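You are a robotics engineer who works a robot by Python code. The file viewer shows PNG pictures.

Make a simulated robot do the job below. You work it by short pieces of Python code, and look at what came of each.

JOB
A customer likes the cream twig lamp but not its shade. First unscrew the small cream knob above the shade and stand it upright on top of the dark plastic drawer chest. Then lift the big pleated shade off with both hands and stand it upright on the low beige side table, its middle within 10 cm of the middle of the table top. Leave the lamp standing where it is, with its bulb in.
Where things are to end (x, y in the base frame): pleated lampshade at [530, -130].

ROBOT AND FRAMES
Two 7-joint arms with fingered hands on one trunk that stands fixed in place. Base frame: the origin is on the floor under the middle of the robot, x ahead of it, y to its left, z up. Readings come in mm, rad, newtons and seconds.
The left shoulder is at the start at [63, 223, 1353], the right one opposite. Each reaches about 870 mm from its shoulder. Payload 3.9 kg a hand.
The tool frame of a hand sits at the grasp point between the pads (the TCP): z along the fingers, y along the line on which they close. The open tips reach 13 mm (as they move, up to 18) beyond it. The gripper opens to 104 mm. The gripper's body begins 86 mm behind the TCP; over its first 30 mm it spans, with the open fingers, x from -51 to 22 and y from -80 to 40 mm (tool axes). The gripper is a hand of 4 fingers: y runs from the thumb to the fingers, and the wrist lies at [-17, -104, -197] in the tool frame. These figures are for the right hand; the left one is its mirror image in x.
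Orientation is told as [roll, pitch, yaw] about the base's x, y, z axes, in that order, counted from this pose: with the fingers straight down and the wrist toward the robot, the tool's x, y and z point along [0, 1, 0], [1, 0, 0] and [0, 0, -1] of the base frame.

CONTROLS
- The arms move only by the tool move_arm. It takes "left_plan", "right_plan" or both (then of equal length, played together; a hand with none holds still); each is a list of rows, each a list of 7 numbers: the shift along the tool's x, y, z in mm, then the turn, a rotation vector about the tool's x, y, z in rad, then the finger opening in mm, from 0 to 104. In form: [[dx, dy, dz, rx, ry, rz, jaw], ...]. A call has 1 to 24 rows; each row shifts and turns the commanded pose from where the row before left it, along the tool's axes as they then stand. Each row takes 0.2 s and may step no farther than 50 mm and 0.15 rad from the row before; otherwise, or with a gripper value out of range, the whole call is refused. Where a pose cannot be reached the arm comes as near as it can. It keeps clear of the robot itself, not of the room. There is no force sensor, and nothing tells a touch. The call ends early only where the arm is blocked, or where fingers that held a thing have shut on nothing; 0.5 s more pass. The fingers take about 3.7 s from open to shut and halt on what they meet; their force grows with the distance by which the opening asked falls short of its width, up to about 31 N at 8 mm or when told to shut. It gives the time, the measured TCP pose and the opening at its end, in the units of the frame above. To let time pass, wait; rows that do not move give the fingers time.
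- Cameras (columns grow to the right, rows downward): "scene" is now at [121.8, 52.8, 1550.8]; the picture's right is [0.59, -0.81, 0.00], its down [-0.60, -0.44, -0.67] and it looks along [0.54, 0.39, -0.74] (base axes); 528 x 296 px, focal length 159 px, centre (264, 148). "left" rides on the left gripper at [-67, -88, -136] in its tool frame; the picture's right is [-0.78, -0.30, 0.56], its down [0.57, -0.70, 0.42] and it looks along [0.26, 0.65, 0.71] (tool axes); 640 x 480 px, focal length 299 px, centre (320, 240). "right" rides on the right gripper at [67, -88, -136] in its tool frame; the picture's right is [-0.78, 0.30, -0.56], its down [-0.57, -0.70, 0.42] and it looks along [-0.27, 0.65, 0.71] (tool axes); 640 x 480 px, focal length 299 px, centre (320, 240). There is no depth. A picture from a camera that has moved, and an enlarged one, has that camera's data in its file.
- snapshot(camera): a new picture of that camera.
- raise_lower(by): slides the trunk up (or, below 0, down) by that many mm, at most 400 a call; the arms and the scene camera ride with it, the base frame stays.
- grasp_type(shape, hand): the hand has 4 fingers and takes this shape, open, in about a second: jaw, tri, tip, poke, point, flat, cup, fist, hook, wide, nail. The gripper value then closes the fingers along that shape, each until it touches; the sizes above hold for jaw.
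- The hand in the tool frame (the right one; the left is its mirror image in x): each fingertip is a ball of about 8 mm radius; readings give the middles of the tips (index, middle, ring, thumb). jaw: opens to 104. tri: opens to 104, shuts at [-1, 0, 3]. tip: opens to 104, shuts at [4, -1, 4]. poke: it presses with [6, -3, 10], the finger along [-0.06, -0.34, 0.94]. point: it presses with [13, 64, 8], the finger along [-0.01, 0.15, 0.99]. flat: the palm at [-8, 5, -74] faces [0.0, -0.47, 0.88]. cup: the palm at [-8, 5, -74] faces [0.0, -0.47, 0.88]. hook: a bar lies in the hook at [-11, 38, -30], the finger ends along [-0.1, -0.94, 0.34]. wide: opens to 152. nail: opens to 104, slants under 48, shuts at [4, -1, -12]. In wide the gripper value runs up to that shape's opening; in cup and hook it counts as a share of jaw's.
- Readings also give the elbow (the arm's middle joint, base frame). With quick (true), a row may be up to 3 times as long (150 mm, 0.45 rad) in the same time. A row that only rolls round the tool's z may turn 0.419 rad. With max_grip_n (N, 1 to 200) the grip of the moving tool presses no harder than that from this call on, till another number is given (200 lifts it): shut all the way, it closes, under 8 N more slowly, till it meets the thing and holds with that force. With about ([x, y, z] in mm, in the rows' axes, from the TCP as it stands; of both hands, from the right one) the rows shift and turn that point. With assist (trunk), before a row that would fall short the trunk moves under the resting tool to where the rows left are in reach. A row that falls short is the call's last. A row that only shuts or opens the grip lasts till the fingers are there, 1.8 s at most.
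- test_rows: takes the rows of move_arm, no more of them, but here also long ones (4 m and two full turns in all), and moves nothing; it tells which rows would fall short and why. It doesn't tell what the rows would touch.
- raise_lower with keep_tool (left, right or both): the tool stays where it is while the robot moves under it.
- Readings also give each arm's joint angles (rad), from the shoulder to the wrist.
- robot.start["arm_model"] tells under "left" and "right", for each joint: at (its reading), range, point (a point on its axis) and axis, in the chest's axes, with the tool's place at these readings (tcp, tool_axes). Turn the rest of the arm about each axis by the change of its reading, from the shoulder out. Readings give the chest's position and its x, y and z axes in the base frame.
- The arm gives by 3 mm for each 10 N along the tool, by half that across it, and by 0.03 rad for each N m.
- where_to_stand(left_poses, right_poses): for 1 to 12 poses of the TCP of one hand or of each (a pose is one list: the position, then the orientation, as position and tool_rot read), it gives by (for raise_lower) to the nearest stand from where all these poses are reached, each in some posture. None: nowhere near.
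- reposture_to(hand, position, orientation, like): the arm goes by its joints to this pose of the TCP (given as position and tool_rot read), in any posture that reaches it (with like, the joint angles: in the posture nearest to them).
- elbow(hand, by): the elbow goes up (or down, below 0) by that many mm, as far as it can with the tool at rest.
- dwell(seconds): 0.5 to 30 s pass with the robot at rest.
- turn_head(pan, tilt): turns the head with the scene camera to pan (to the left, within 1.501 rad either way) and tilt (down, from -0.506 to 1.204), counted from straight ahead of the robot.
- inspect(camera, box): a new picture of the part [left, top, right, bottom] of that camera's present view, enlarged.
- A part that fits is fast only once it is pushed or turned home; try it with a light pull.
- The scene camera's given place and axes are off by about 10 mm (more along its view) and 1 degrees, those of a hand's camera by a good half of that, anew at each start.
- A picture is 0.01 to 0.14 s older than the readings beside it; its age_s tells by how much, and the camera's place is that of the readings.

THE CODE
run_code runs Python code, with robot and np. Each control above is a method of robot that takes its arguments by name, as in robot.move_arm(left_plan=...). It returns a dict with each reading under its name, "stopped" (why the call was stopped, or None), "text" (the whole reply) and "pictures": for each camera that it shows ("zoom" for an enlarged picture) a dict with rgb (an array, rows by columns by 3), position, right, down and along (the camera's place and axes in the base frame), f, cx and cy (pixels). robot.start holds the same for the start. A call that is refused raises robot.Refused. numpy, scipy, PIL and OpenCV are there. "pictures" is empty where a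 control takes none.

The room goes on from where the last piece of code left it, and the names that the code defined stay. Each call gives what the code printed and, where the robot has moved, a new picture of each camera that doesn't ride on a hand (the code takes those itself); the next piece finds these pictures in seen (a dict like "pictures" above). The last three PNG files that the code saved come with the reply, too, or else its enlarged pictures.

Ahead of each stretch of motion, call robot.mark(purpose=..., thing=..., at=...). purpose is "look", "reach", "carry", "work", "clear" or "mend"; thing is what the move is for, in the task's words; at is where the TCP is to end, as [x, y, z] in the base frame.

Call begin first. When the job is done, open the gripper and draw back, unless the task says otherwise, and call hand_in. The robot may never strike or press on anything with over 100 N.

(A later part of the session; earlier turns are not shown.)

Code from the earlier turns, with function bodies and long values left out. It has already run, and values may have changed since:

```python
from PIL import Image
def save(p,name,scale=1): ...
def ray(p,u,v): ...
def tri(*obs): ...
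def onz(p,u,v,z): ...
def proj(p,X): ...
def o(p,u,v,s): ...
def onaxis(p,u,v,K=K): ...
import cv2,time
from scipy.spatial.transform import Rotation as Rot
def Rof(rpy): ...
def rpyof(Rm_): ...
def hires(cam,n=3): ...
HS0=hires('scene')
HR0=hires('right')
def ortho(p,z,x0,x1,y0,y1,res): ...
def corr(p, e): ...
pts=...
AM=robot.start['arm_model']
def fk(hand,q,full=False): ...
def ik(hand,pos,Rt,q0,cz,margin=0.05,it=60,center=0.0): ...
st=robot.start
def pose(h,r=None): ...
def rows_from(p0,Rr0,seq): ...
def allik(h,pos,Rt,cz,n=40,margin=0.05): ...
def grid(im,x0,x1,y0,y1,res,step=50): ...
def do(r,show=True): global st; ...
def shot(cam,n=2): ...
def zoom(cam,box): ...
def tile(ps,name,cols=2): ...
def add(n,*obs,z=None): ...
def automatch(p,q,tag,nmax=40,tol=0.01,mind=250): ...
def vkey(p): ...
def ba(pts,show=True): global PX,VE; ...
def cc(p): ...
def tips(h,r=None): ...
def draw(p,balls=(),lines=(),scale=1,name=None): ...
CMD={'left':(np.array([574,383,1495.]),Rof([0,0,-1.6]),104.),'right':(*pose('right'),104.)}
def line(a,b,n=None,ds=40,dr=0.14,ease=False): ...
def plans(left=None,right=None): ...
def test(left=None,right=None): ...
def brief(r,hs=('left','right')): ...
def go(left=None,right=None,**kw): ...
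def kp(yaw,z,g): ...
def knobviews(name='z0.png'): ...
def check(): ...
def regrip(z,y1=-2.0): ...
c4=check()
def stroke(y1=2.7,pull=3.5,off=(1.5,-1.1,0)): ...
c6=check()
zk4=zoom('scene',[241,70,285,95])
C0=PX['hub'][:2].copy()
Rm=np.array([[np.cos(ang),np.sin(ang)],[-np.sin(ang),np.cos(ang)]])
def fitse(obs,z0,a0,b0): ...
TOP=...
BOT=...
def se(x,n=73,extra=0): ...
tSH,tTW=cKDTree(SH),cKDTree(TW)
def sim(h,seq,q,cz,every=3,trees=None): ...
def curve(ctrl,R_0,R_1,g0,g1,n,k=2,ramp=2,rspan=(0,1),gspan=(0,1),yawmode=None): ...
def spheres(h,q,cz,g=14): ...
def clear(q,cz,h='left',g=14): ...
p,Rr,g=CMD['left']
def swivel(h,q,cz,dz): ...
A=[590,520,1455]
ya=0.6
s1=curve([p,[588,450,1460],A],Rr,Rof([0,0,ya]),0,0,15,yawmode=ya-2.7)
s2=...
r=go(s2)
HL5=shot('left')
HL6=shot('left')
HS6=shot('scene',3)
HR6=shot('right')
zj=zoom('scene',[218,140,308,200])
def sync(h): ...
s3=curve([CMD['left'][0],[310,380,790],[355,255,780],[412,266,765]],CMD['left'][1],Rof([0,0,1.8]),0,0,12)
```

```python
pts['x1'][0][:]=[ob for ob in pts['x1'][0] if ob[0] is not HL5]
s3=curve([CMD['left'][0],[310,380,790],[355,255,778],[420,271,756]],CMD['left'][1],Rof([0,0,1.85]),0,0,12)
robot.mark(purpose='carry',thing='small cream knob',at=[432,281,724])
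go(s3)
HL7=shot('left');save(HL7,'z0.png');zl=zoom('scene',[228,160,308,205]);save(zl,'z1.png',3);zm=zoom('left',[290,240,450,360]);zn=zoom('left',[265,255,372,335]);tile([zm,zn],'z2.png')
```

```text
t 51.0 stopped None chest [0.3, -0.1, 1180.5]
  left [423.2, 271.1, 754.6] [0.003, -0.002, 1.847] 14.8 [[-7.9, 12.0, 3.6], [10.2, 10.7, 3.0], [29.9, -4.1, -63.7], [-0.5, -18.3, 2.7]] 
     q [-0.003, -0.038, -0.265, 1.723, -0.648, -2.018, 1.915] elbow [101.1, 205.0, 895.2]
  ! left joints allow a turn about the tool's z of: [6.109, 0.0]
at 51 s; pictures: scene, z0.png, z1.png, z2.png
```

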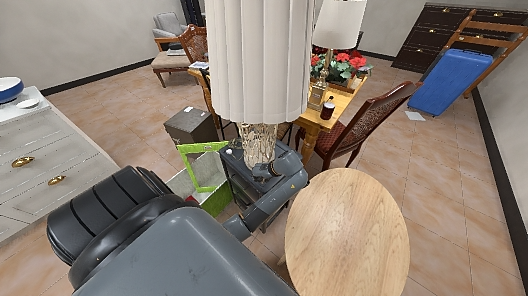

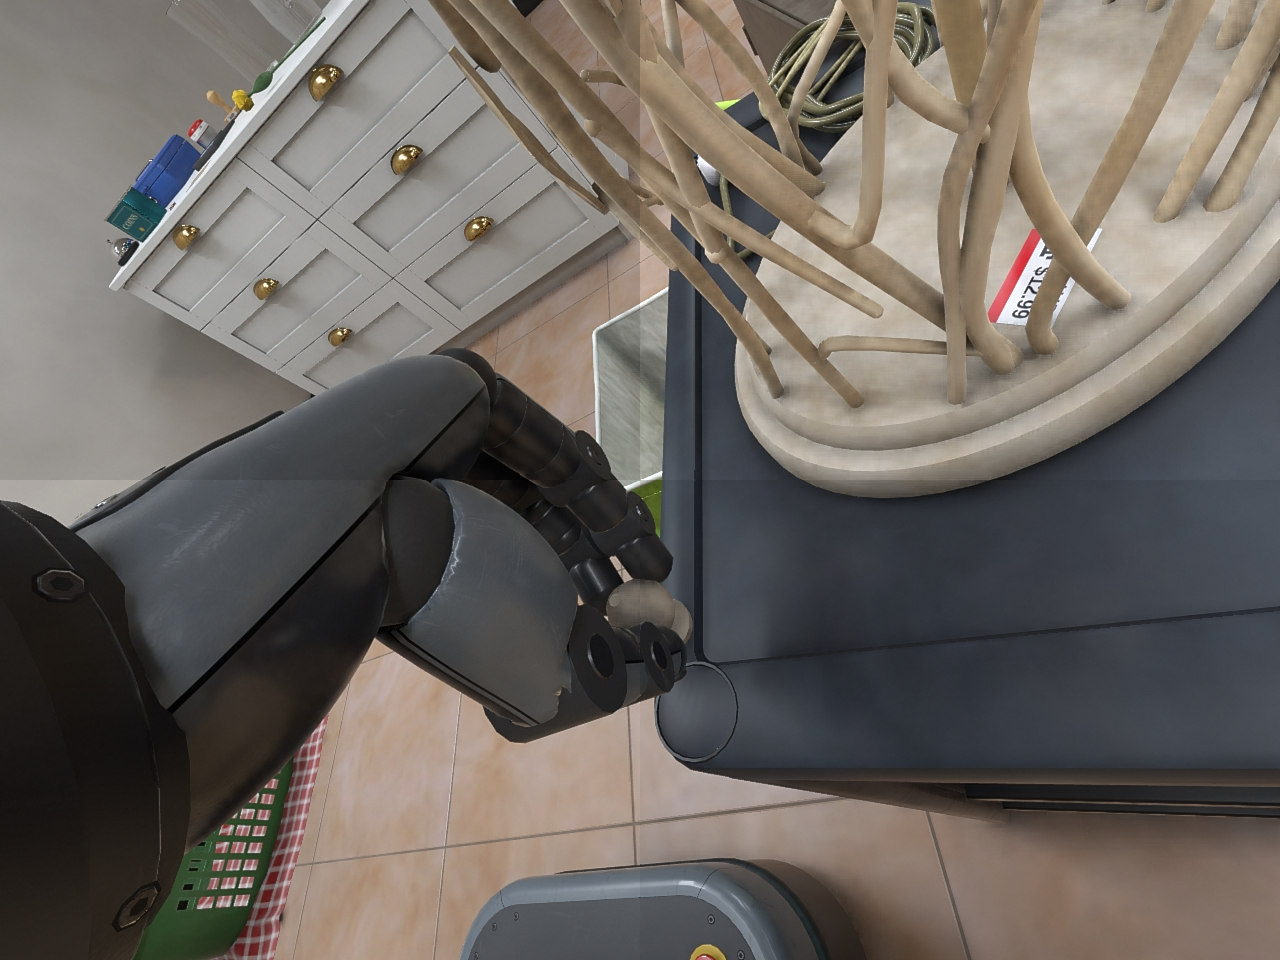

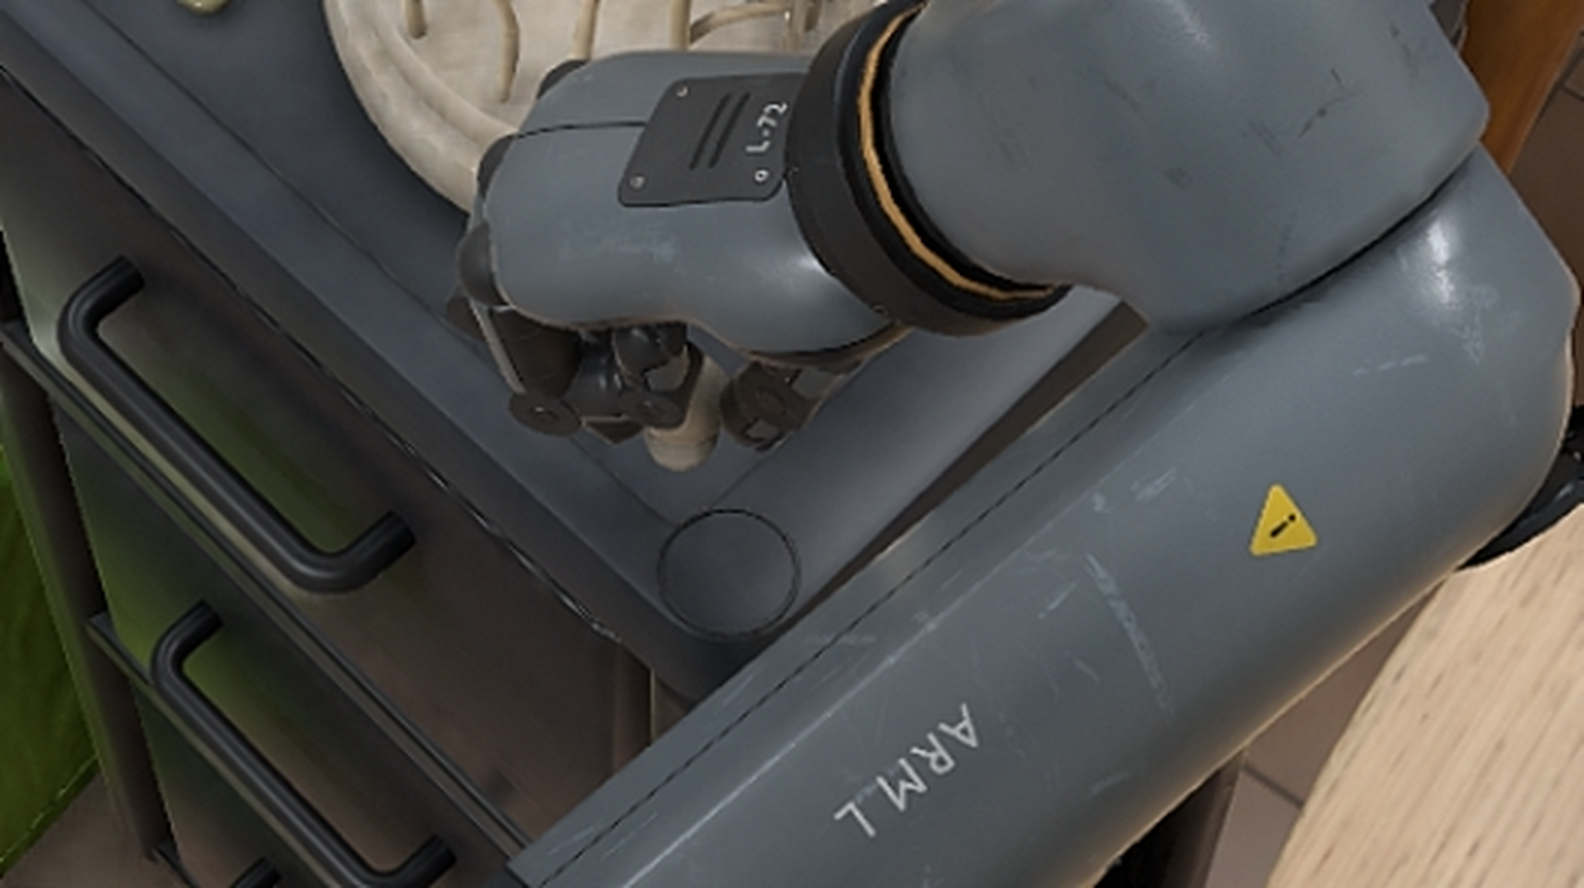

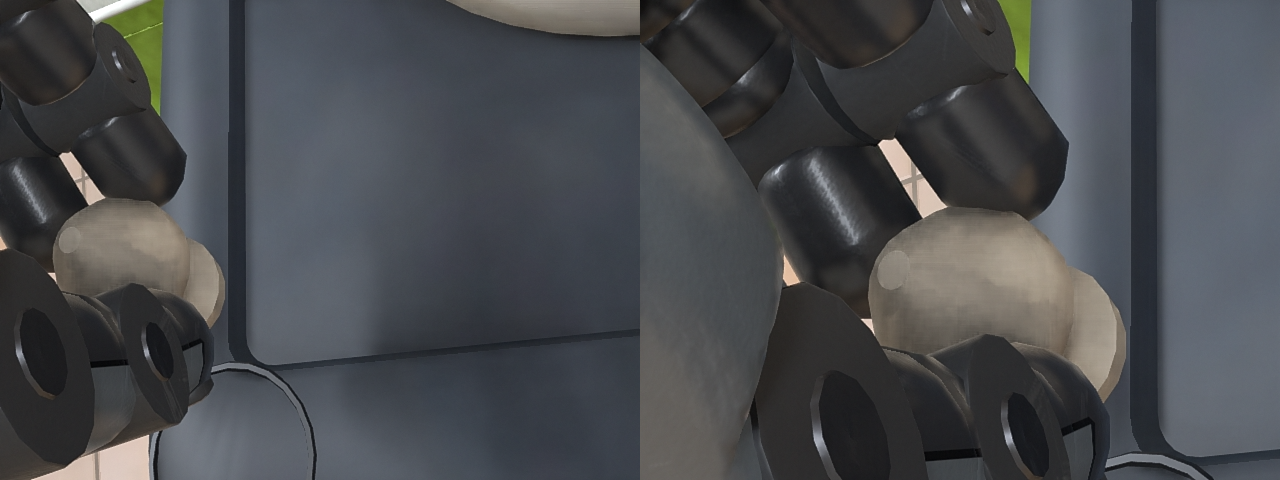

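```python
add('c1',(HL7,697,711),o(zl,729,573,3),o(zj,819,727,3))
add('tf1',(HL7,856,400),o(zj,785,379,3));add('tf2',(HL7,778,393),o(zj,699,400,3));add('tf3',(HL7,956,397),o(zj,864,346,3))
add('t1',o(zj,1203,305,3));add('t3',o(zj,1326,286,3))
E=ba(pts,False);print(E['left'],{k:PX[k].round(1) for k in('tip','hub','c1','c2','t1','knot','tf1','tf2','tf3')})
print('knob bottom',tri((cc(zn),420,342),o(cc(zl),681,441,3)))
print('knob bottom before',tri((cc(c6[0]),420,342),o(cc(zk4),513,283,2)),'tip',tri((cc(c6[0]),251,270),o(cc(zk4),516,57,2)),c6[0]['st']['left_position'])
for a,b in(((672,258),(720,268)),((457,55),(705,80)),((716,255),(789,248)),((590,76),(745,45))):
    print('twig',tri((cc(HL7),*a),o(cc(zj),*b,3)))
b=(380,520,220,380,0.2)
im=grid(ortho(cc(HL7),694,*b),*b,20);Image.fromarray(im).save('z0.png')
print(fk('left',st['left_joint angles'])[0]+st['chest position'])
```

```text
[  0.004  -0.013  -0.007   3.895  -0.24  -11.167] {'tip': array([ 568.1,  381.2, 1421.2]), 'hub': array([ 568.2,  381. , 1384.4]), 'c1': array([410.3, 247.4, 695.5]), 'c2': array([456.7, 588.7, 697.7]), 't1': array([631.4, 234.9, 698.4]), 'knot': array([368.8,  55.8, 614.8]), 'tf1': array([498.8, 328.8, 721.9]), 'tf2': array([473.6, 346.5, 721.5]), 'tf3': array([526.3, 314.5, 722.3])}
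knob bottom (array([419.2, 269.3, 723.7]), [0.6, 0.6])
knob bottom before (array([ 567.1,  381.4, 1417.8]), [0.6, 0.6]) tip (array([ 568.5,  381.2, 1451.2]), [0.0, 0.0]) [568.1, 384.0, 1448.4]
twig (array([475.2, 336.8, 801.2]), [0.8, 0.8])
twig (array([472.5, 339.3, 874.4]), [9.4, 9.4])
twig (array([489.9, 320.2, 807.6]), [0.2, 0.2])
twig (array([494.9, 342.3, 860.2]), [15.5, 15.5])
[421.892 271.028 754.793]
at 51 s; pictures: z0.png
```

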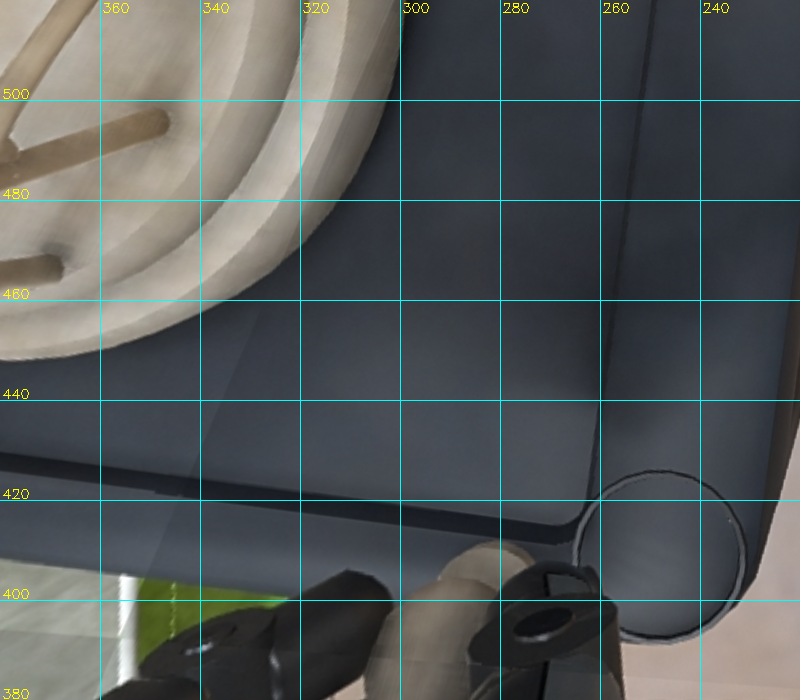

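```python
p,Rr,g=CMD['left']
seq=[(p+d,Rr,0) for d in ([6,4,-4],[14,9,-12],[18,11,-20],[18.5,11.5,-26],[18.5,11.5,-29.5])]
robot.mark(purpose='carry',thing='small cream knob',at=[float(x) for x in seq[-1][0]])
go(seq)
zm2=zoom('left',[290,240,450,360]);zn2=zoom('left',[265,255,372,335]);zl2=zoom('scene',[246,170,282,190]);HL8=shot('left')
tile([zm2,zn2,zl2],'z0.png');save(HL8,'z1.png')
```

```text
t 52.3 stopped None chest [0.1, 0.1, 1180.6]
  left [439.1, 283.1, 724.8] [0.0, -0.003, 1.846] 14.1 [[-7.9, 12.0, 3.6], [11.1, 12.3, 3.3], [29.9, -4.1, -63.7], [-0.5, -18.3, 2.7]] 
     q [0.038, 0.012, -0.26, 1.607, -0.567, -1.946, 1.983] elbow [108.3, 217.1, 892.7]
  ! left joints allow a turn about the tool's z of: [5.934, -0.175]
at 52 s; pictures: scene, z0.png, z1.png
```

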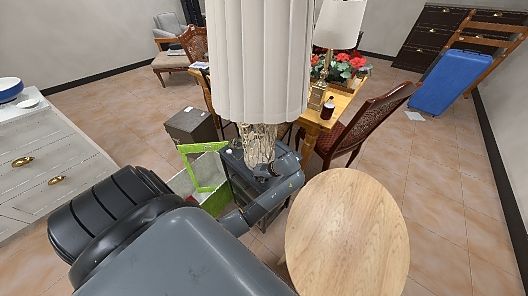

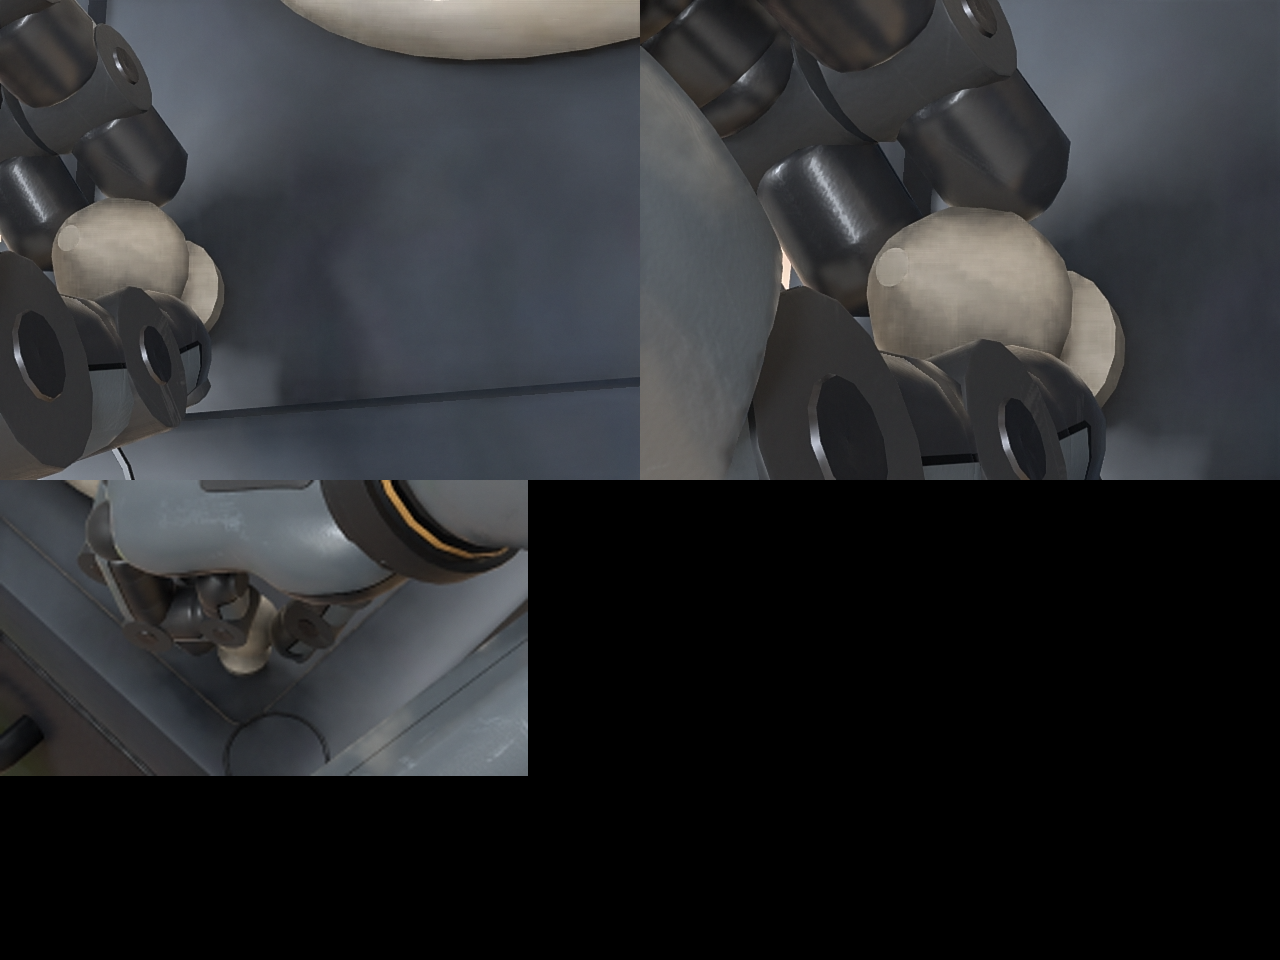

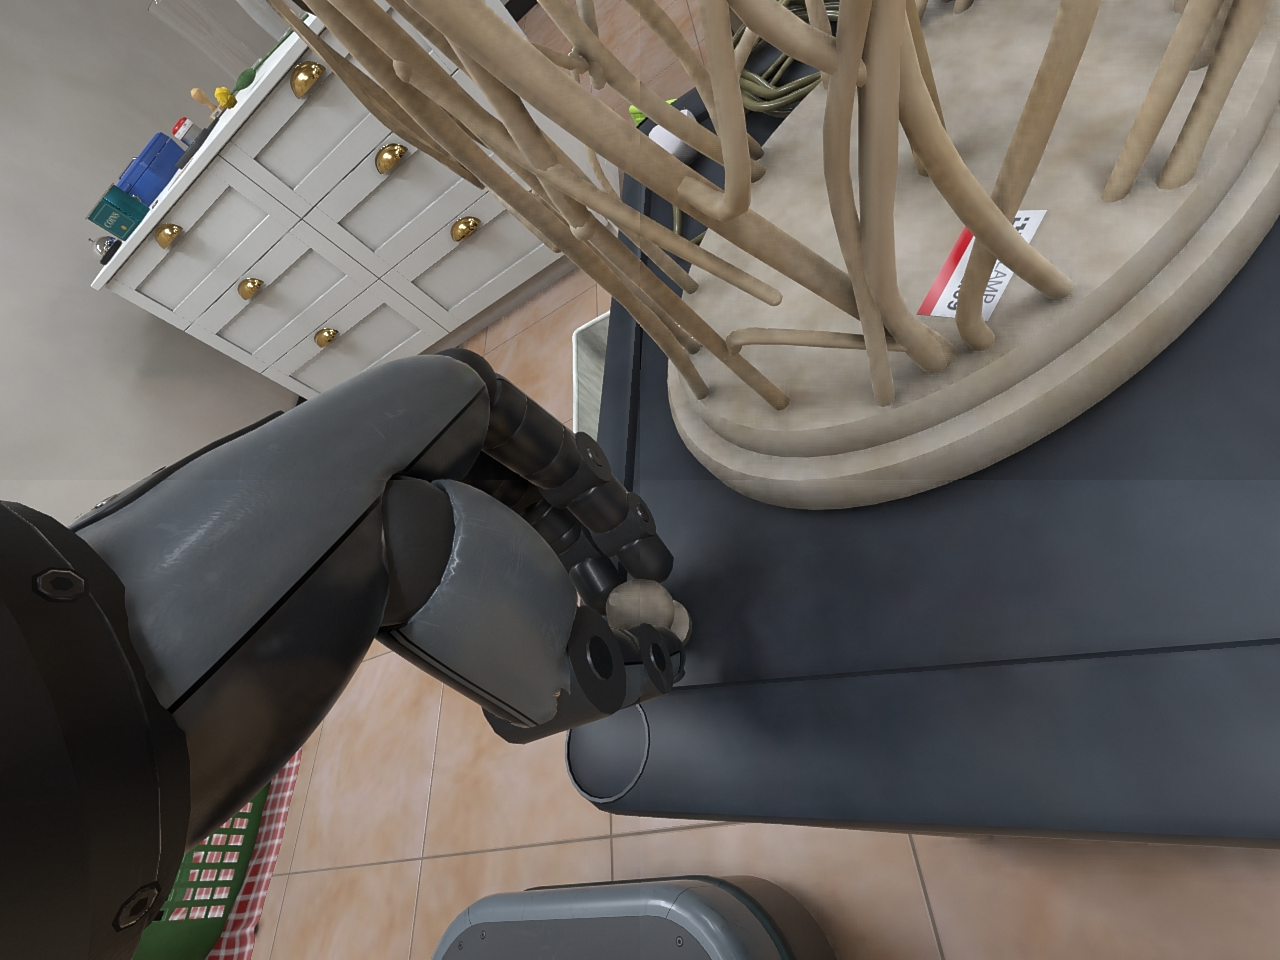

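```python
mix=lambda p,q:np.dstack([np.array(p['rgb'],np.uint8)[...,1],np.array(q['rgb'],np.uint8)[...,1],np.array(q['rgb'],np.uint8)[...,1]])
tile([mix(zn,zn2),mix(c6[0],zn),mix(c4[0],zn2),mix(c4[0],zn)],'z0.png')
print('knob bottom',tri((cc(zn2),419,343),(cc(zl2),244,172)), 'c1',tri((cc(HL8),608,750),(cc(zl2),277,279)),CMD['left'][0],fk('left',st['left_joint angles'])[0]+st['chest position'])
save(zl2,'z1.png',3)
```

```text
knob bottom (array([436.5, 280.8, 695.3]), [0.2, 0.2]) c1 (array([410.3, 246.5, 697.7]), [1.1, 1.1]) [438.5 282.5 726.5] [438.986 282.662 723.982]
at 52 s; pictures: z0.png, z1.png
```

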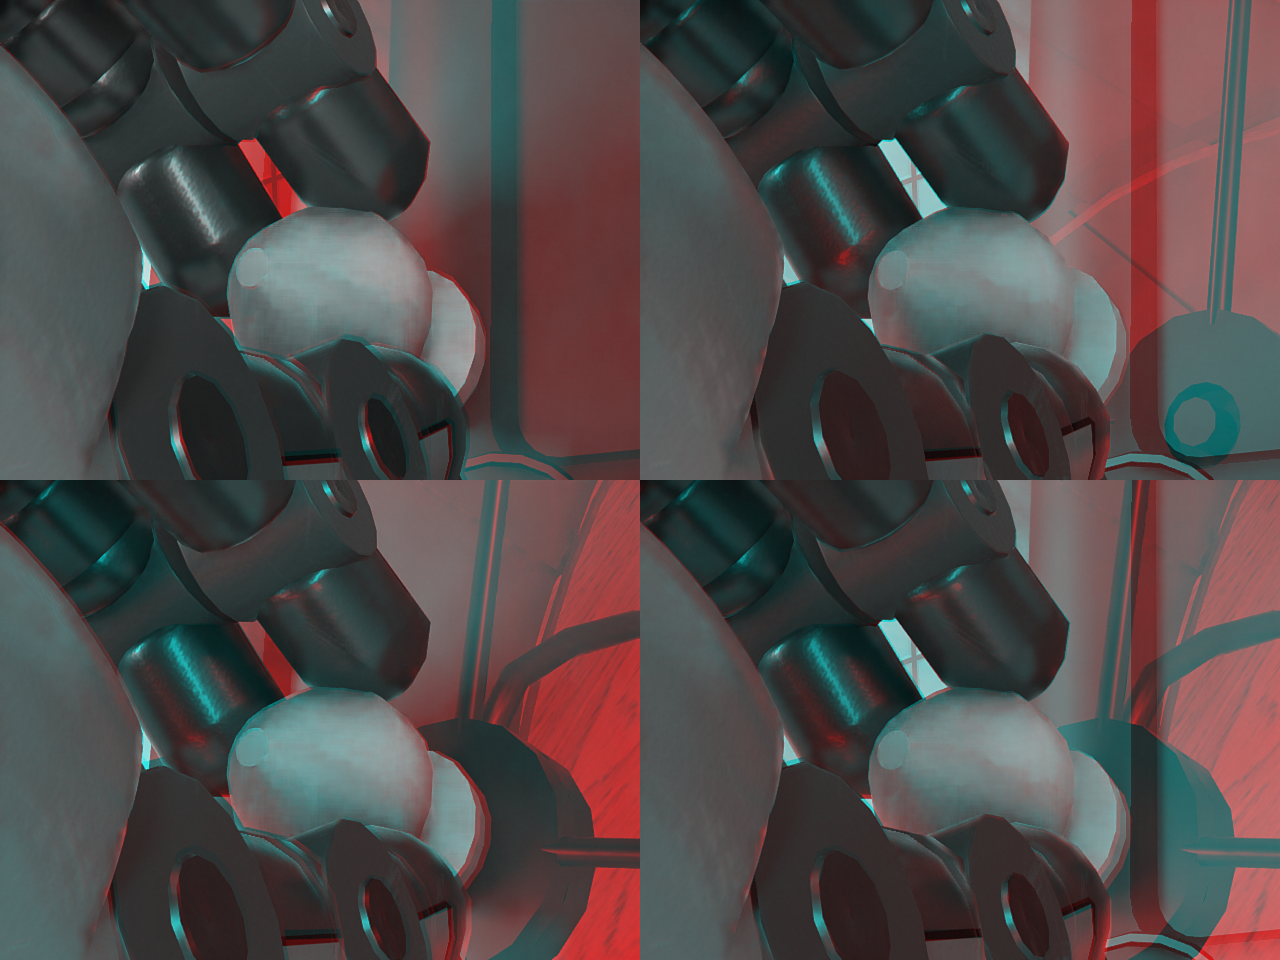

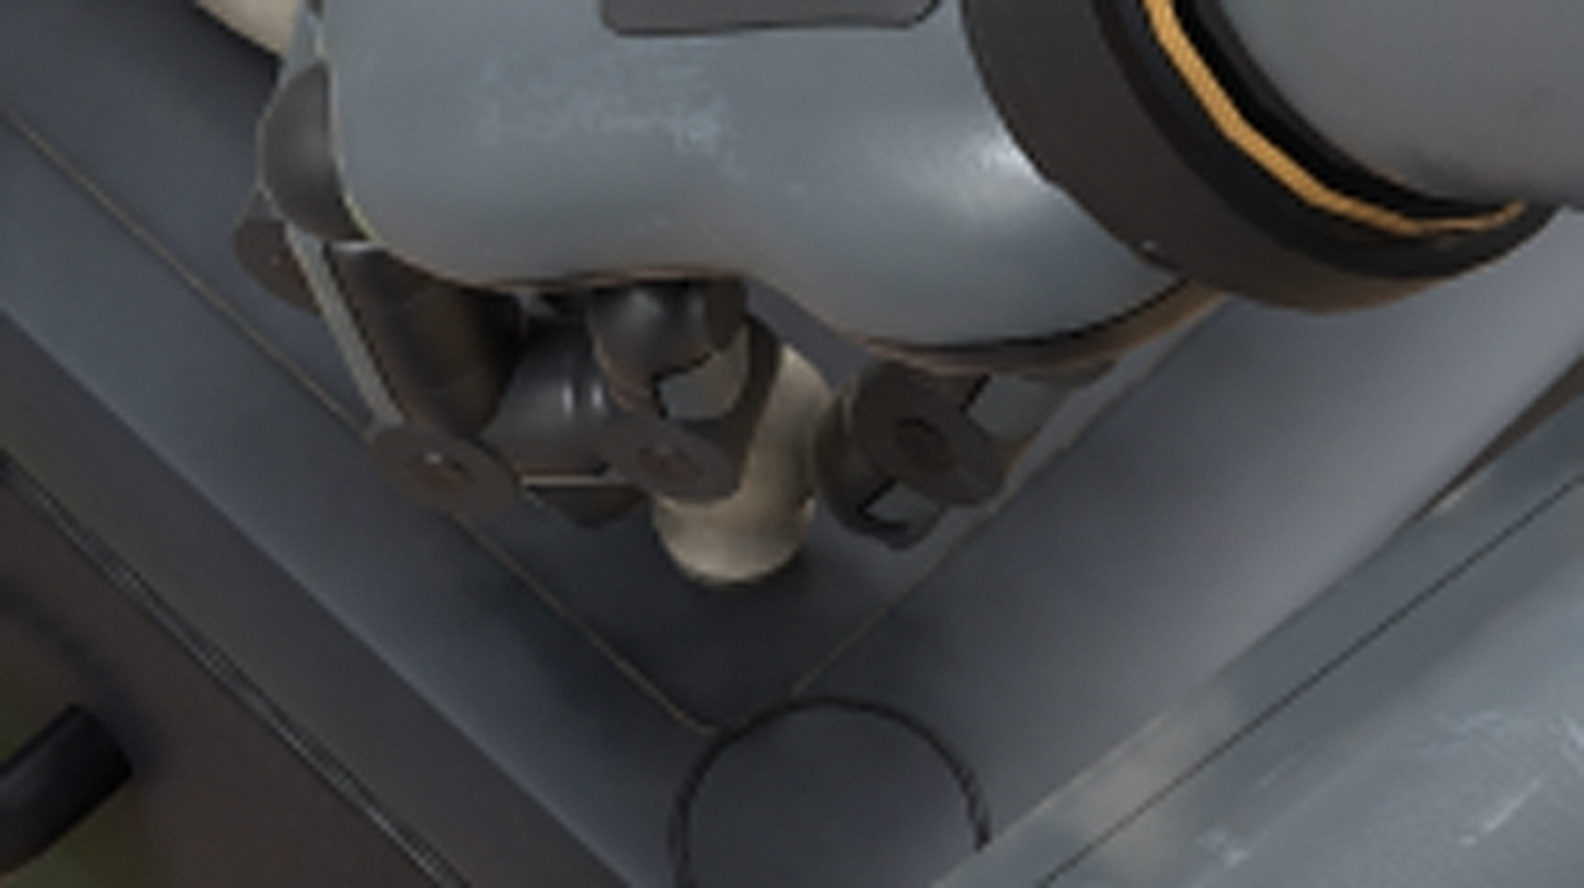

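```python
p,Rr,g=CMD['left']
seq=[(p,Rr,13),(p,Rr,19),(p,Rr,34)]+[(p+d,Rr,36) for d in ([0,0,6],[-1,-1,18],[-5,-3,32],[-18,-10,44])]
robot.mark(purpose='clear',thing='small cream knob',at=[float(x) for x in seq[-1][0]])
go(seq)
zm3=zoom('left',[290,240,450,360]);zl3=zoom('scene',[236,163,296,197])
tile([zm3,zl3],'z0.png')
```

```text
t 55.0 stopped None chest [-0.2, -0.1, 1180.7]
  left [419.2, 272.0, 770.9] [-0.001, -0.001, 1.851] 36.4 [[-9.3, 26.4, 3.8], [11.3, 25.8, 2.5], [30.0, -7.4, -54.0], [0.0, -26.1, 3.1]] 
     q [-0.01, -0.106, -0.22, 1.752, -0.74, -2.007, 1.845] elbow [94.9, 185.4, 895.2]
  ! left joints allow a turn about the tool's z of: [6.109, 0.0]
at 55 s; pictures: scene, z0.png
```

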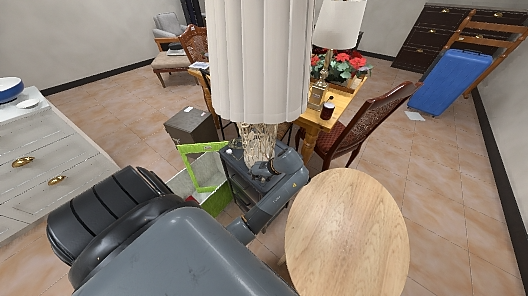

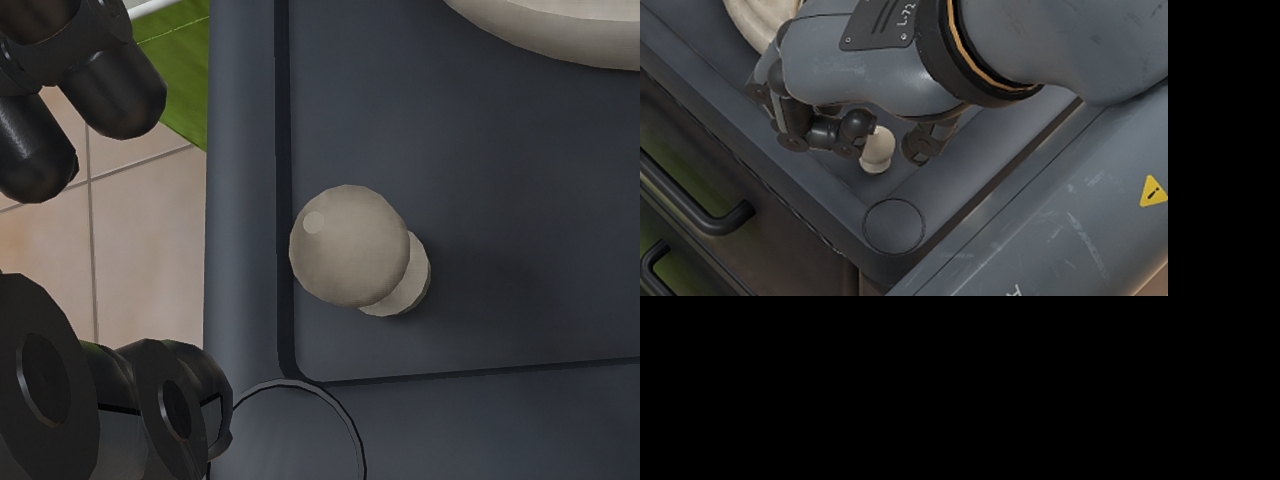

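```python
def rimframe(u=None,side=1,t=None,depth=28):
    a,b,n=TOP[1:]
    v=side*b*(1-(abs(u)/a)**n)**(1/n)
    ptop=np.r_[np.array([u,v])@Rm+C0,1391.];pbot=np.r_[np.array([u*BOT[1]/a,v*BOT[2]/b])@Rm+C0,1125.]
    dn=(pbot-ptop)/np.linalg.norm(pbot-ptop)
    nr=np.array([np.sign(u)*(abs(u)/a)**(n-1)/a,np.sign(v)*(abs(v)/b)**(n-1)/b])@Rm;nr=np.r_[nr/np.linalg.norm(nr),0]
    tg=np.cross([0,0,1],nr);N=np.cross(dn,tg);N/=np.linalg.norm(N);N*=np.sign(N@nr)
    return ptop+dn*depth,N,tg
def grasp(u,side,thumb_out,alpha,beta=0,depth=28):
    P,N,tg=rimframe(u,side,depth=depth);y=-N if thumb_out else N
    z=np.cross(tg,y);z*=-np.sign(z[2]);x=np.cross(y,z)
    return P,np.array([x,y,z]).T@Rot.from_rotvec([beta,0,0]).as_matrix()@Rot.from_rotvec([0,alpha,0]).as_matrix()
HUB=np.r_[C0,1385.]
def moved(G_,d,yaw=0):
    Rz=Rot.from_rotvec([0,0,yaw]).as_matrix();return HUB+d+Rz@(G_[0]-HUB),Rz@G_[1]
DEST=np.array([530,-130])-C0
def traj(yawend):
    return [(np.array(d,float),y*yawend,c) for d,y,c in[([0,0,0],0,1481),([-5,-10,100],0,1481),([-20,-35,200],0,1481),([-35,-70,295],0,1481),([-40,-190,305],.3,1481),([-40,-310,290],.6,1481),([-40,-440,200],.9,1481),([*DEST,50],1,1481),([*DEST,-110],1,1481)]]
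def margin(h,q):
    lo,hi=np.array(AM[h]['range']).T;return np.minimum(q-lo,hi-q).min()
def evalg(h,G_,yawend,seeds):
    best=None
    for q in seeds:
        qs=[];ok=True
        for d,y,c in traj(yawend):
            q,e=ik(h,*moved(G_,d,y),q,c,margin=.02,center=.12,it=30)
            if e>.004 or q[1]>1.8:ok=False;break
            qs.append(q)
        if ok:
            m=min(margin(h,q) for q in qs)
            if best is None or m>best[0]:best=(m,qs)
    return best
t0=time.time()
for h,side,us in(('right',-1,(-60,-100)),('left',1,(60,100))):
  seeds=[[0.9,0.3,-0.3,1.0,0,0,0],[1.3,0.8,-0.8,1.0,1.2,-1,0.8],[1.0,0.3,-0.3,1.0,-.5,-1.4,1.5],[1.0,0.8,-0.3,1.0,2,-1,-1]]
  for u in us:
    for to in(1,0):
      for al in(-0.9,-0.6,-0.3,0,0.3,0.6,0.9):
        G_=grasp(u,side,to,al)
        if G_[1][0,2]<-0.2:continue
        b=evalg(h,G_,-0.3,seeds)
        if b:print(h,u,to,al,'m %.2f'%b[0],b[1][0].round(2),b[1][3].round(2),b[1][-1].round(2))
print(time.time()-t0)
```

```text
right -60 1 -0.9 m 0.16 [ 1.37  0.35 -1.12  1.61  1.1  -0.8  -0.88] [ 1.79  0.52 -0.73  1.51  1.58 -1.23 -0.97] [-0.23  1.13  0.13  2.34  1.53 -0.89 -1.67]
right -100 1 -0.9 m 0.02 [ 1.34  0.4  -1.16  1.8   0.82 -0.92 -0.53] [ 1.78  0.57 -0.72  1.72  1.45 -1.3  -0.69] [-1.13  1.72  0.7   2.48  1.39 -0.2  -1.26]
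right -100 1 -0.6 m 0.08 [ 1.5   0.35 -1.13  1.61  1.25 -1.03 -0.59] [ 1.93  0.48 -0.74  1.4   1.7  -1.47 -0.7 ] [-0.25  1.28  0.17  2.43  1.48 -1.01 -1.21]
right -100 1 -0.3 m 0.11 [ 1.44  0.09 -0.84  1.28  1.32 -1.39 -0.71] [ 2.    0.24 -0.55  0.97  1.66 -1.77 -0.72] [ 0.09  1.33 -0.04  2.28  1.66 -1.25 -1.04]
left 60 1 0 m 0.02 [ 1.3   1.58 -1.2   1.21  2.21 -1.46 -1.12] [ 2.12  1.36 -1.43  0.83  2.18 -1.99 -0.86] [ 1.7   0.89 -1.66  1.77  1.92 -0.77 -0.27]
left 60 1 0.3 m 0.04 [ 0.56  1.7  -0.4   1.56  2.01 -1.21 -1.11] [ 1.51  1.45 -0.46  1.28  1.78 -1.97 -0.78] [ 1.19  0.88 -1.18  1.99  1.16 -1.05 -0.08]
left 60 1 0.6 m 0.27 [ 0.01  1.37  0.33  1.82  1.54 -1.21 -1.1 ] [ 1.16  1.6  -0.19  1.59  1.76 -1.72 -0.86] [ 1.06  0.87 -1.2   2.12  0.7  -1.07 -0.02]
left 60 0 -0.3 m 0.02 [ 1.23  1.48 -1.26  1.77  1.06 -1.99  2.62] [ 2.74  1.15 -2.52  1.5   1.74 -1.99  2.35] [ 2.34 -0.17 -2.42  1.29  2.48 -1.42  2.98]
left 100 1 0.3 m 0.02 [ 0.81  1.46 -0.47  1.27  1.87 -1.44 -1.32] [ 1.75  1.32 -0.71  0.94  1.75 -1.98 -1.08] [ 1.27  0.85 -1.21  1.81  1.37 -0.99 -0.39]
left 100 1 0.6 m 0.25 [ 0.49  1.73 -0.39  1.56  2.05 -0.98 -1.46] [ 1.37  1.5  -0.38  1.35  1.75 -1.75 -1.1 ] [ 1.07  0.86 -1.14  1.99  0.89 -0.96 -0.32]
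left 100 0 -0.9 m 0.02 [ 0.31  0.66  0.29  1.93  2.78  1.66 -1.35] [ 1.12  0.43  0.4   1.94  2.24  1.95 -2.13] [ 0.45 -0.3  -0.52  1.61  1.9   1.81 -1.06]
left 100 0 -0.3 m 0.02 [ 0.92  1.3  -0.82  1.6   0.72 -1.98  2.3 ] [ 2.51  1.25 -2.23  1.42  1.49 -1.98  2.18] [ 2.16  0.02 -2.27  1.3   2.08 -1.48  2.98]
1.5906791687011719
at 55 s; pictures: none, as the robot has not moved
```

```python
def grasp2(u,side,al,depth=25,out=1.5):
    P,Rg=grasp(u,side,1,al,depth=depth);return P-Rg[:,1]*out,Rg
GL=grasp2(80,1,0.6);GR=grasp2(-82,-1,-0.62)
print(GL[0],rpyof(GL[1]),GR[0],rpyof(GR[1]))
def pre(G_,u,side,d):
    P0,N,tg=rimframe(u,side,depth=0);P1,_,_=rimframe(u,side,depth=1);return G_[0]+(P0-P1)*d
PL=pre(GL,80,1,65);PR=pre(GR,-82,-1,65)
sync('right')
p,Rr,g=CMD['left'];W=np.array([290,535,830.]);RW=Rof([0,0,0.2])
s4=curve([p,[350,255,790],[305,380,805],W],Rr,RW,36,60,12)
q=sim('left',s4,np.array(st['left_joint angles']),1181);test(s4)
q=sim('left',[(W+[0,0,d],RW,104) for d in range(50,301,50)],q,1181+np.arange(50,301,50),every=1)
def approach(pl,Rl,pr,Rr_):
    a=curve([pl,[330,620,1300],[450,620,1480],PL+[-15,15,45],PL],Rl,GL[1],104,52,18,rspan=(0,.9))
    b=curve([pr,[545,120,1640],PR+[-5,-5,70],PR],Rr_,GR[1],104,52,18,rspan=(0,.9));return a,b
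a,b=approach(W+[0,0,300],RW,CMD['right'][0]+[0,0,300],CMD['right'][1])
print('left');ql=sim('left',a+[(*GL,52)],q,1481,every=2)
print('right');qr=sim('right',b+[(*GR,52)],np.array(st['right_joint angles']),1481,every=2)
D=[x[0] for x in curve([[0,0,0],[0,0,120],[-35,-60,320],[-40,-300,330],[*DEST,250],[*DEST,-110]],np.eye(3),np.eye(3),0,0,24)]
for i,d in enumerate(D):
    out=[]
    ql,e1=ik('left',*moved(GL,d),ql,1481,center=.05,margin=.01);qr,e2=ik('right',*moved(GR,d),qr,1481,center=.05,margin=.01)
    for h,q in(('left',ql),('right',qr)):
        out.append(min((round(tSH.query(c_-d)[0]-r),n) for c_,r,n in spheres(h,q,1481) if n in('upper','fore','wrist')))
    if i%2:print(d.round(),'%.3f %.3f'%(e1,e2),ql.round(2),qr.round(2),out)
```

```text
[ 573.168  523.063 1366.582] [ 0.6    0.15  -1.118] [ 561.156  238.04  1366.588] [-0.62   0.15   2.017]
sync right [ 554.8  -25.3 1445.5] [ 554.6  -25.4 1444.9] [ 553.426  -25.326 1443.832] [-0.001  0.     0.   ] [-0.001  0.     0.   ]
2 [356. 278. 789.] err 0.000 [-0.35  0.01 -0.38  2.12 -0.77 -1.82  1.52] elb [ -5. 212. 900.] [(95, 'fore'), (71, 'fing')]
5 [314. 367. 804.] err 0.000 [-0.66  0.26 -0.18  2.4  -0.43 -1.46  1.16] elb [-96. 279. 945.] [(90, 'fore'), (92, 'fing')]
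8 [297. 468. 819.] err 0.000 [-0.85  0.5   0.25  2.41  0.22 -1.07  0.7 ] elb [-138.  345. 1008.] [(117, 'fore'), (125, 'fing')]
11 [290. 535. 830.] err 0.000 [-0.97  0.76  0.54  2.24  0.93 -0.82  0.11] elb [-141.  405. 1076.] [(172, 'fore'), (153, 'fing')]
every row is in reach
left fingertips at the last pose, as now bent (base frame): [[318.0, 531.0, 825.0], [314.0, 551.0, 825.0], [278.0, 563.0, 883.0], [265.0, 530.0, 826.0]]
0 [290. 535. 880.] err 0.000 [-0.96  0.75  0.54  2.24  0.93 -0.83  0.1 ] elb [-140.  402. 1121.] [(139, 'cam'), (146, 'fing')]
1 [290. 535. 930.] err 0.000 [-0.94  0.73  0.54  2.24  0.93 -0.85  0.08] elb [-140.  399. 1165.] [(114, 'cam'), (146, 'fing')]
2 [290. 535. 980.] err 0.000 [-0.93  0.71  0.54  2.24  0.93 -0.87  0.07] elb [-139.  396. 1210.] [(105, 'cam'), (146, 'fing')]
3 [ 290.  535. 1030.] err 0.000 [-0.92  0.7   0.55  2.25  0.93 -0.89  0.06] elb [-138.  393. 1255.] [(92, 'fing'), (146, 'fing')]
4 [ 290.  535. 1080.] err 0.000 [-0.91  0.68  0.55  2.25  0.92 -0.9   0.05] elb [-138.  391. 1301.] [(76, 'fing'), (146, 'fing')]
5 [ 290.  535. 1130.] err 0.000 [-0.89  0.67  0.55  2.25  0.92 -0.91  0.04] elb [-137.  388. 1346.] [(77, 'fing'), (147, 'fing')]
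left
1 [ 298.  550. 1161.] err 0.000 [-0.9   0.72  0.65  2.24  1.07 -0.94 -0.18] elb [-133.  402. 1358.] [(83, 'fing'), (152, 'fing')]
3 [ 315.  578. 1223.] err 0.000 [-0.86  0.82  0.83  2.2   1.29 -1.05 -0.38] elb [-114.  428. 1372.] [(99, 'fing'), (178, 'fing')]
5 [ 338.  601. 1286.] err 0.000 [-0.78  0.94  0.97  2.1   1.45 -1.18 -0.57] elb [ -85.  454. 1384.] [(108, 'fing'), (217, 'fing')]
7 [ 366.  616. 1349.] err 0.000 [-0.67  1.09  1.04  1.98  1.57 -1.3  -0.72] elb [ -47.  481. 1404.] [(111, 'fing'), (259, 'fing')]
9 [ 403.  619. 1409.] err 0.000 [-0.56  1.27  1.05  1.83  1.67 -1.38 -0.86] elb [  -4.  502. 1436.] [(103, 'fing'), (300, 'fing')]
11 [ 451.  607. 1459.] err 0.000 [-0.44  1.47  0.96  1.68  1.77 -1.39 -0.99] elb [  38.  512. 1480.] [(91, 'fing'), (332, 'fing')]
13 [ 507.  571. 1478.] err 0.000 [-0.34  1.67  0.77  1.6   1.9  -1.29 -1.11] elb [  70.  510. 1527.] [(65, 'fing'), (335, 'fing')]
15 [ 557.  527. 1458.] err 0.000 [-0.3   1.89  0.52  1.58  2.11 -1.07 -1.29] elb [  94.  495. 1578.] [(44, 'fing'), (309, 'fing')]
17 [ 573.  512. 1431.] err 0.000 [-0.35  1.99  0.44  1.59  2.22 -0.92 -1.34] elb [ 104.  485. 1600.] [(36, 'thumb'), (282, 'fing')]
18 [ 573.  523. 1367.] err 0.000 [-0.48  2.03  0.37  1.6   2.33 -0.76 -1.47] elb [ 111.  482. 1603.] [(20, 'thumb'), (218, 'fing')]
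right
1 [ 553.   -4. 1729.] err 0.000 [ 2.33  0.84 -1.33  1.33  1.75 -1.59  0.79] elb [ 270. -276. 1729.] [(385, 'fing'), (657, 'fing')]
3 [ 551.   39. 1697.] err 0.000 [ 2.28  0.83 -1.3   1.46  1.73 -1.44  0.67] elb [ 281. -277. 1719.] [(330, 'fing'), (607, 'fing')]
5 [ 549.   81. 1664.] err 0.000 [ 2.22  0.8  -1.28  1.54  1.69 -1.31  0.52] elb [ 295. -272. 1706.] [(278, 'fing'), (557, 'fing')]
7 [ 549.  122. 1629.] err 0.000 [ 2.15  0.74 -1.27  1.58  1.65 -1.19  0.35] elb [ 310. -261. 1691.] [(228, 'fing'), (509, 'fing')]
9 [ 549.  162. 1592.] err 0.000 [ 2.09  0.67 -1.26  1.58  1.63 -1.08  0.14] elb [ 327. -245. 1673.] [(182, 'fing'), (462, 'fing')]
11 [ 552.  197. 1552.] err 0.000 [ 2.02  0.58 -1.25  1.55  1.63 -0.99 -0.12] elb [ 342. -225. 1650.] [(138, 'fing'), (414, 'fing')]
13 [ 556.  226. 1507.] err 0.000 [ 1.94  0.49 -1.25  1.49  1.66 -0.94 -0.43] elb [ 356. -206. 1623.] [(96, 'fing'), (363, 'fing')]
15 [ 560.  245. 1457.] err 0.000 [ 1.85  0.4  -1.24  1.43  1.7  -0.92 -0.76] elb [ 366. -191. 1592.] [(55, 'fing'), (309, 'fing')]
17 [ 562.  249. 1431.] err 0.000 [ 1.82  0.38 -1.27  1.44  1.68 -0.89 -0.79] elb [ 369. -189. 1580.] [(36, 'thumb'), (283, 'fing')]
18 [ 561.  238. 1367.] err 0.000 [ 1.73  0.41 -1.36  1.53  1.57 -0.78 -0.73] elb [ 376. -204. 1555.] [(19, 'palm'), (220, 'fing')]
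[-1. -1. 49.] 0.000 0.000 [-0.36  2.    0.4   1.58  2.26 -0.89 -1.4 ] [ 1.79  0.43 -1.29  1.5   1.65 -0.86 -0.77] [(87, 'wrist'), (88, 'wrist')]
[ -7. -13. 147.] 0.000 0.000 [-0.26  2.06  0.48  1.47  2.28 -1.1  -1.33] [ 1.9   0.46 -1.15  1.42  1.79 -1.03 -0.83] [(87, 'wrist'), (88, 'wrist')]
[-21. -38. 241.] 0.000 0.000 [-0.22  2.2   0.59  1.33  2.36 -1.27 -1.28] [ 2.01  0.5  -1.04  1.32  1.89 -1.2  -0.87] [(87, 'wrist'), (88, 'wrist')]
[ -34. -105.  309.] 0.000 0.000 [-0.18  2.32  0.69  1.31  2.39 -1.35 -1.14] [ 2.05  0.64 -0.94  1.33  1.98 -1.36 -0.91] [(87, 'wrist'), (88, 'wrist')]
[ -38. -201.  326.] 0.000 0.000 [-0.16  2.4   0.77  1.44  2.39 -1.29 -0.92] [ 1.97  0.87 -0.86  1.47  2.07 -1.45 -0.96] [(87, 'wrist'), (88, 'wrist')]
[ -39. -299.  318.] 0.000 0.000 [-0.19  2.51  0.86  1.56  2.38 -1.2  -0.71] [ 1.85  1.1  -0.77  1.58  2.17 -1.52 -1.06] [(87, 'wrist'), (88, 'wrist')]
[ -39. -394.  294.] 0.000 0.000 [-0.48  2.56  1.27  1.65  2.14 -1.2  -0.41] [ 1.69  1.32 -0.69  1.64  2.27 -1.58 -1.22] [(87, 'wrist'), (88, 'wrist')]
[ -39. -464.  229.] 0.095 0.000 [-0.99  2.56  1.77  1.84  1.72 -1.24 -0.09] [ 1.45  1.54 -0.65  1.75  2.36 -1.51 -1.42] [(102, 'wrist'), (88, 'wrist')]
[ -38. -493.  135.] 0.137 0.000 [-0.84  2.56  1.41  2.03  1.63 -0.97  0.12] [ 1.2   1.72 -0.67  1.91  2.42 -1.32 -1.62] [(108, 'wrist'), (88, 'wrist')]
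[ -38. -506.   38.] 0.103 0.000 [-1.14  2.56  1.45  2.22  1.24 -0.88  0.3 ] [ 1.01  1.8  -0.74  2.02  2.42 -1.11 -1.8 ] [(105, 'wrist'), (88, 'wrist')]
[ -38. -510.  -61.] 0.188 0.000 [-1.14  2.56  1.16  2.29  0.88 -0.69  0.55] [ 0.87  1.76 -0.84  2.07  2.35 -0.93 -1.92] [(132, 'wrist'), (88, 'wrist')]
[ -38. -511. -110.] 0.250 0.000 [-1.14  2.56  1.02  2.3   0.68 -0.6   0.69] [ 0.8   1.71 -0.89  2.06  2.29 -0.85 -1.97] [(152, 'wrist'), (88, 'wrist')]
at 55 s; pictures: scene
```

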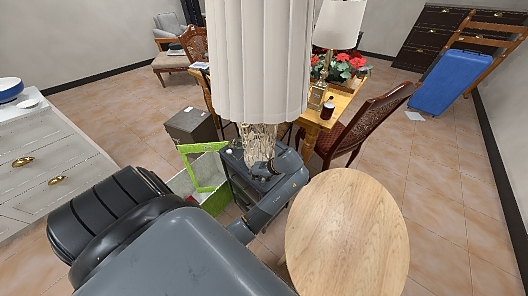

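```python
robot.mark(purpose='clear',thing='small cream knob',at=[float(x) for x in W])
r=go(s4)
zk5=zoom('scene',[236,160,296,194]);save(zk5,'z0.png',2)
if not r['stopped']:
    robot.mark(purpose='reach',thing='pleated lampshade',at=[float(x) for x in GL[0]])
    brief(do(robot.raise_lower(by=300),False))
    for h in CMD:CMD[h]=(CMD[h][0]+[0,0,300],)+CMD[h][1:];sync(h)
    a,b=approach(*CMD['left'][:2],*CMD['right'][:2])
    sim('left',a+[(*GL,52)],np.array(st['left_joint angles']),1481,every=3);test(a,b)
```

```text
t 58.0 stopped None chest [0.6, 0.7, 1180.2]
  left [289.9, 537.0, 829.4] [-0.003, 0.004, 0.198] 57.7 [[-9.9, 35.9, 3.6], [11.2, 37.5, 4.1], [30.0, -7.4, -54.0], [0.8, -38.2, 3.5]] 
     q [-1.031, 0.845, 0.529, 2.236, 0.946, -0.742, 0.171] elbow [-139.4, 417.5, 1100.6]
  ! left joints allow a turn about the tool's z of: [3.491, -4.363]
t 62.0 stopped None chest [0.1, -0.2, 1482.0]
  left [290.4, 535.6, 1129.2] [-0.003, 0.004, 0.2] 57.7 [[-9.9, 35.9, 3.6], [11.2, 37.5, 4.1], [30.0, -7.4, -54.0], [0.8, -38.2, 3.5]] 
     q [-1.026, 0.843, 0.522, 2.234, 0.939, -0.742, 0.176] elbow [-139.6, 415.4, 1400.1]
  right [553.4, -26.0, 1744.3] [-0.001, 0.0, 0.0] 103.7 [[12.1, 59.5, 3.5], [-10.0, 59.9, 4.1], [-34.4, 58.6, 0.2], [-0.3, -60.0, 0.5]] 
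     q [2.37, 0.806, -1.358, 1.222, 1.765, -1.709, 0.953] elbow [265.2, -264.2, 1738.6]
sync left [ 290.  535. 1130.] [ 290.4  535.6 1129.2] [ 290.646  535.148 1129.345] [0.  0.  0.2] [-0.003  0.004  0.2  ]
sync right [ 554.6  -25.4 1744.9] [ 553.4  -26.  1744.3] [ 553.681  -26.252 1743.423] [-0.001  0.     0.   ] [-0.001  0.     0.   ]
2 [ 306.  565. 1192.] err 0.000 [-1.03  0.91  0.75  2.22  1.25 -0.83 -0.22] elb [-131.  433. 1416.] [(92, 'fing'), (162, 'fing')]
5 [ 338.  601. 1286.] err 0.000 [-0.89  1.01  0.98  2.1   1.52 -1.08 -0.56] elb [ -94.  460. 1416.] [(108, 'fing'), (216, 'fing')]
8 [ 383.  620. 1379.] err 0.000 [-0.72  1.22  1.08  1.9   1.68 -1.28 -0.8 ] elb [ -35.  493. 1438.] [(108, 'fing'), (280, 'fing')]
11 [ 451.  607. 1459.] err 0.000 [-0.54  1.5   1.01  1.67  1.82 -1.35 -1.  ] elb [  32.  511. 1493.] [(91, 'fing'), (332, 'fing')]
14 [ 533.  548. 1473.] err 0.000 [-0.43  1.8   0.75  1.58  2.02 -1.17 -1.2 ] elb [  80.  502. 1559.] [(53, 'fing'), (326, 'fing')]
17 [ 573.  512. 1431.] err 0.000 [-0.48  1.98  0.58  1.59  2.2  -0.93 -1.34] elb [ 104.  486. 1597.] [(36, 'thumb'), (282, 'fing')]
18 [ 573.  523. 1367.] err 0.000 [-0.58  2.01  0.5   1.6   2.29 -0.77 -1.45] elb [ 109.  485. 1597.] [(20, 'thumb'), (218, 'fing')]
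every row is in reach
left fingertips at the last pose, as now bent (base frame): [[582.0, 476.0, 1417.0], [598.0, 482.0, 1429.0], [567.0, 506.0, 1493.0], [556.0, 545.0, 1435.0]]
right fingertips at the last pose, as now bent (base frame): [[531.0, 298.0, 1413.0], [547.0, 309.0, 1426.0], [561.0, 319.0, 1443.0], [589.0, 197.0, 1439.0]]
at 62 s; pictures: scene, z0.png
```

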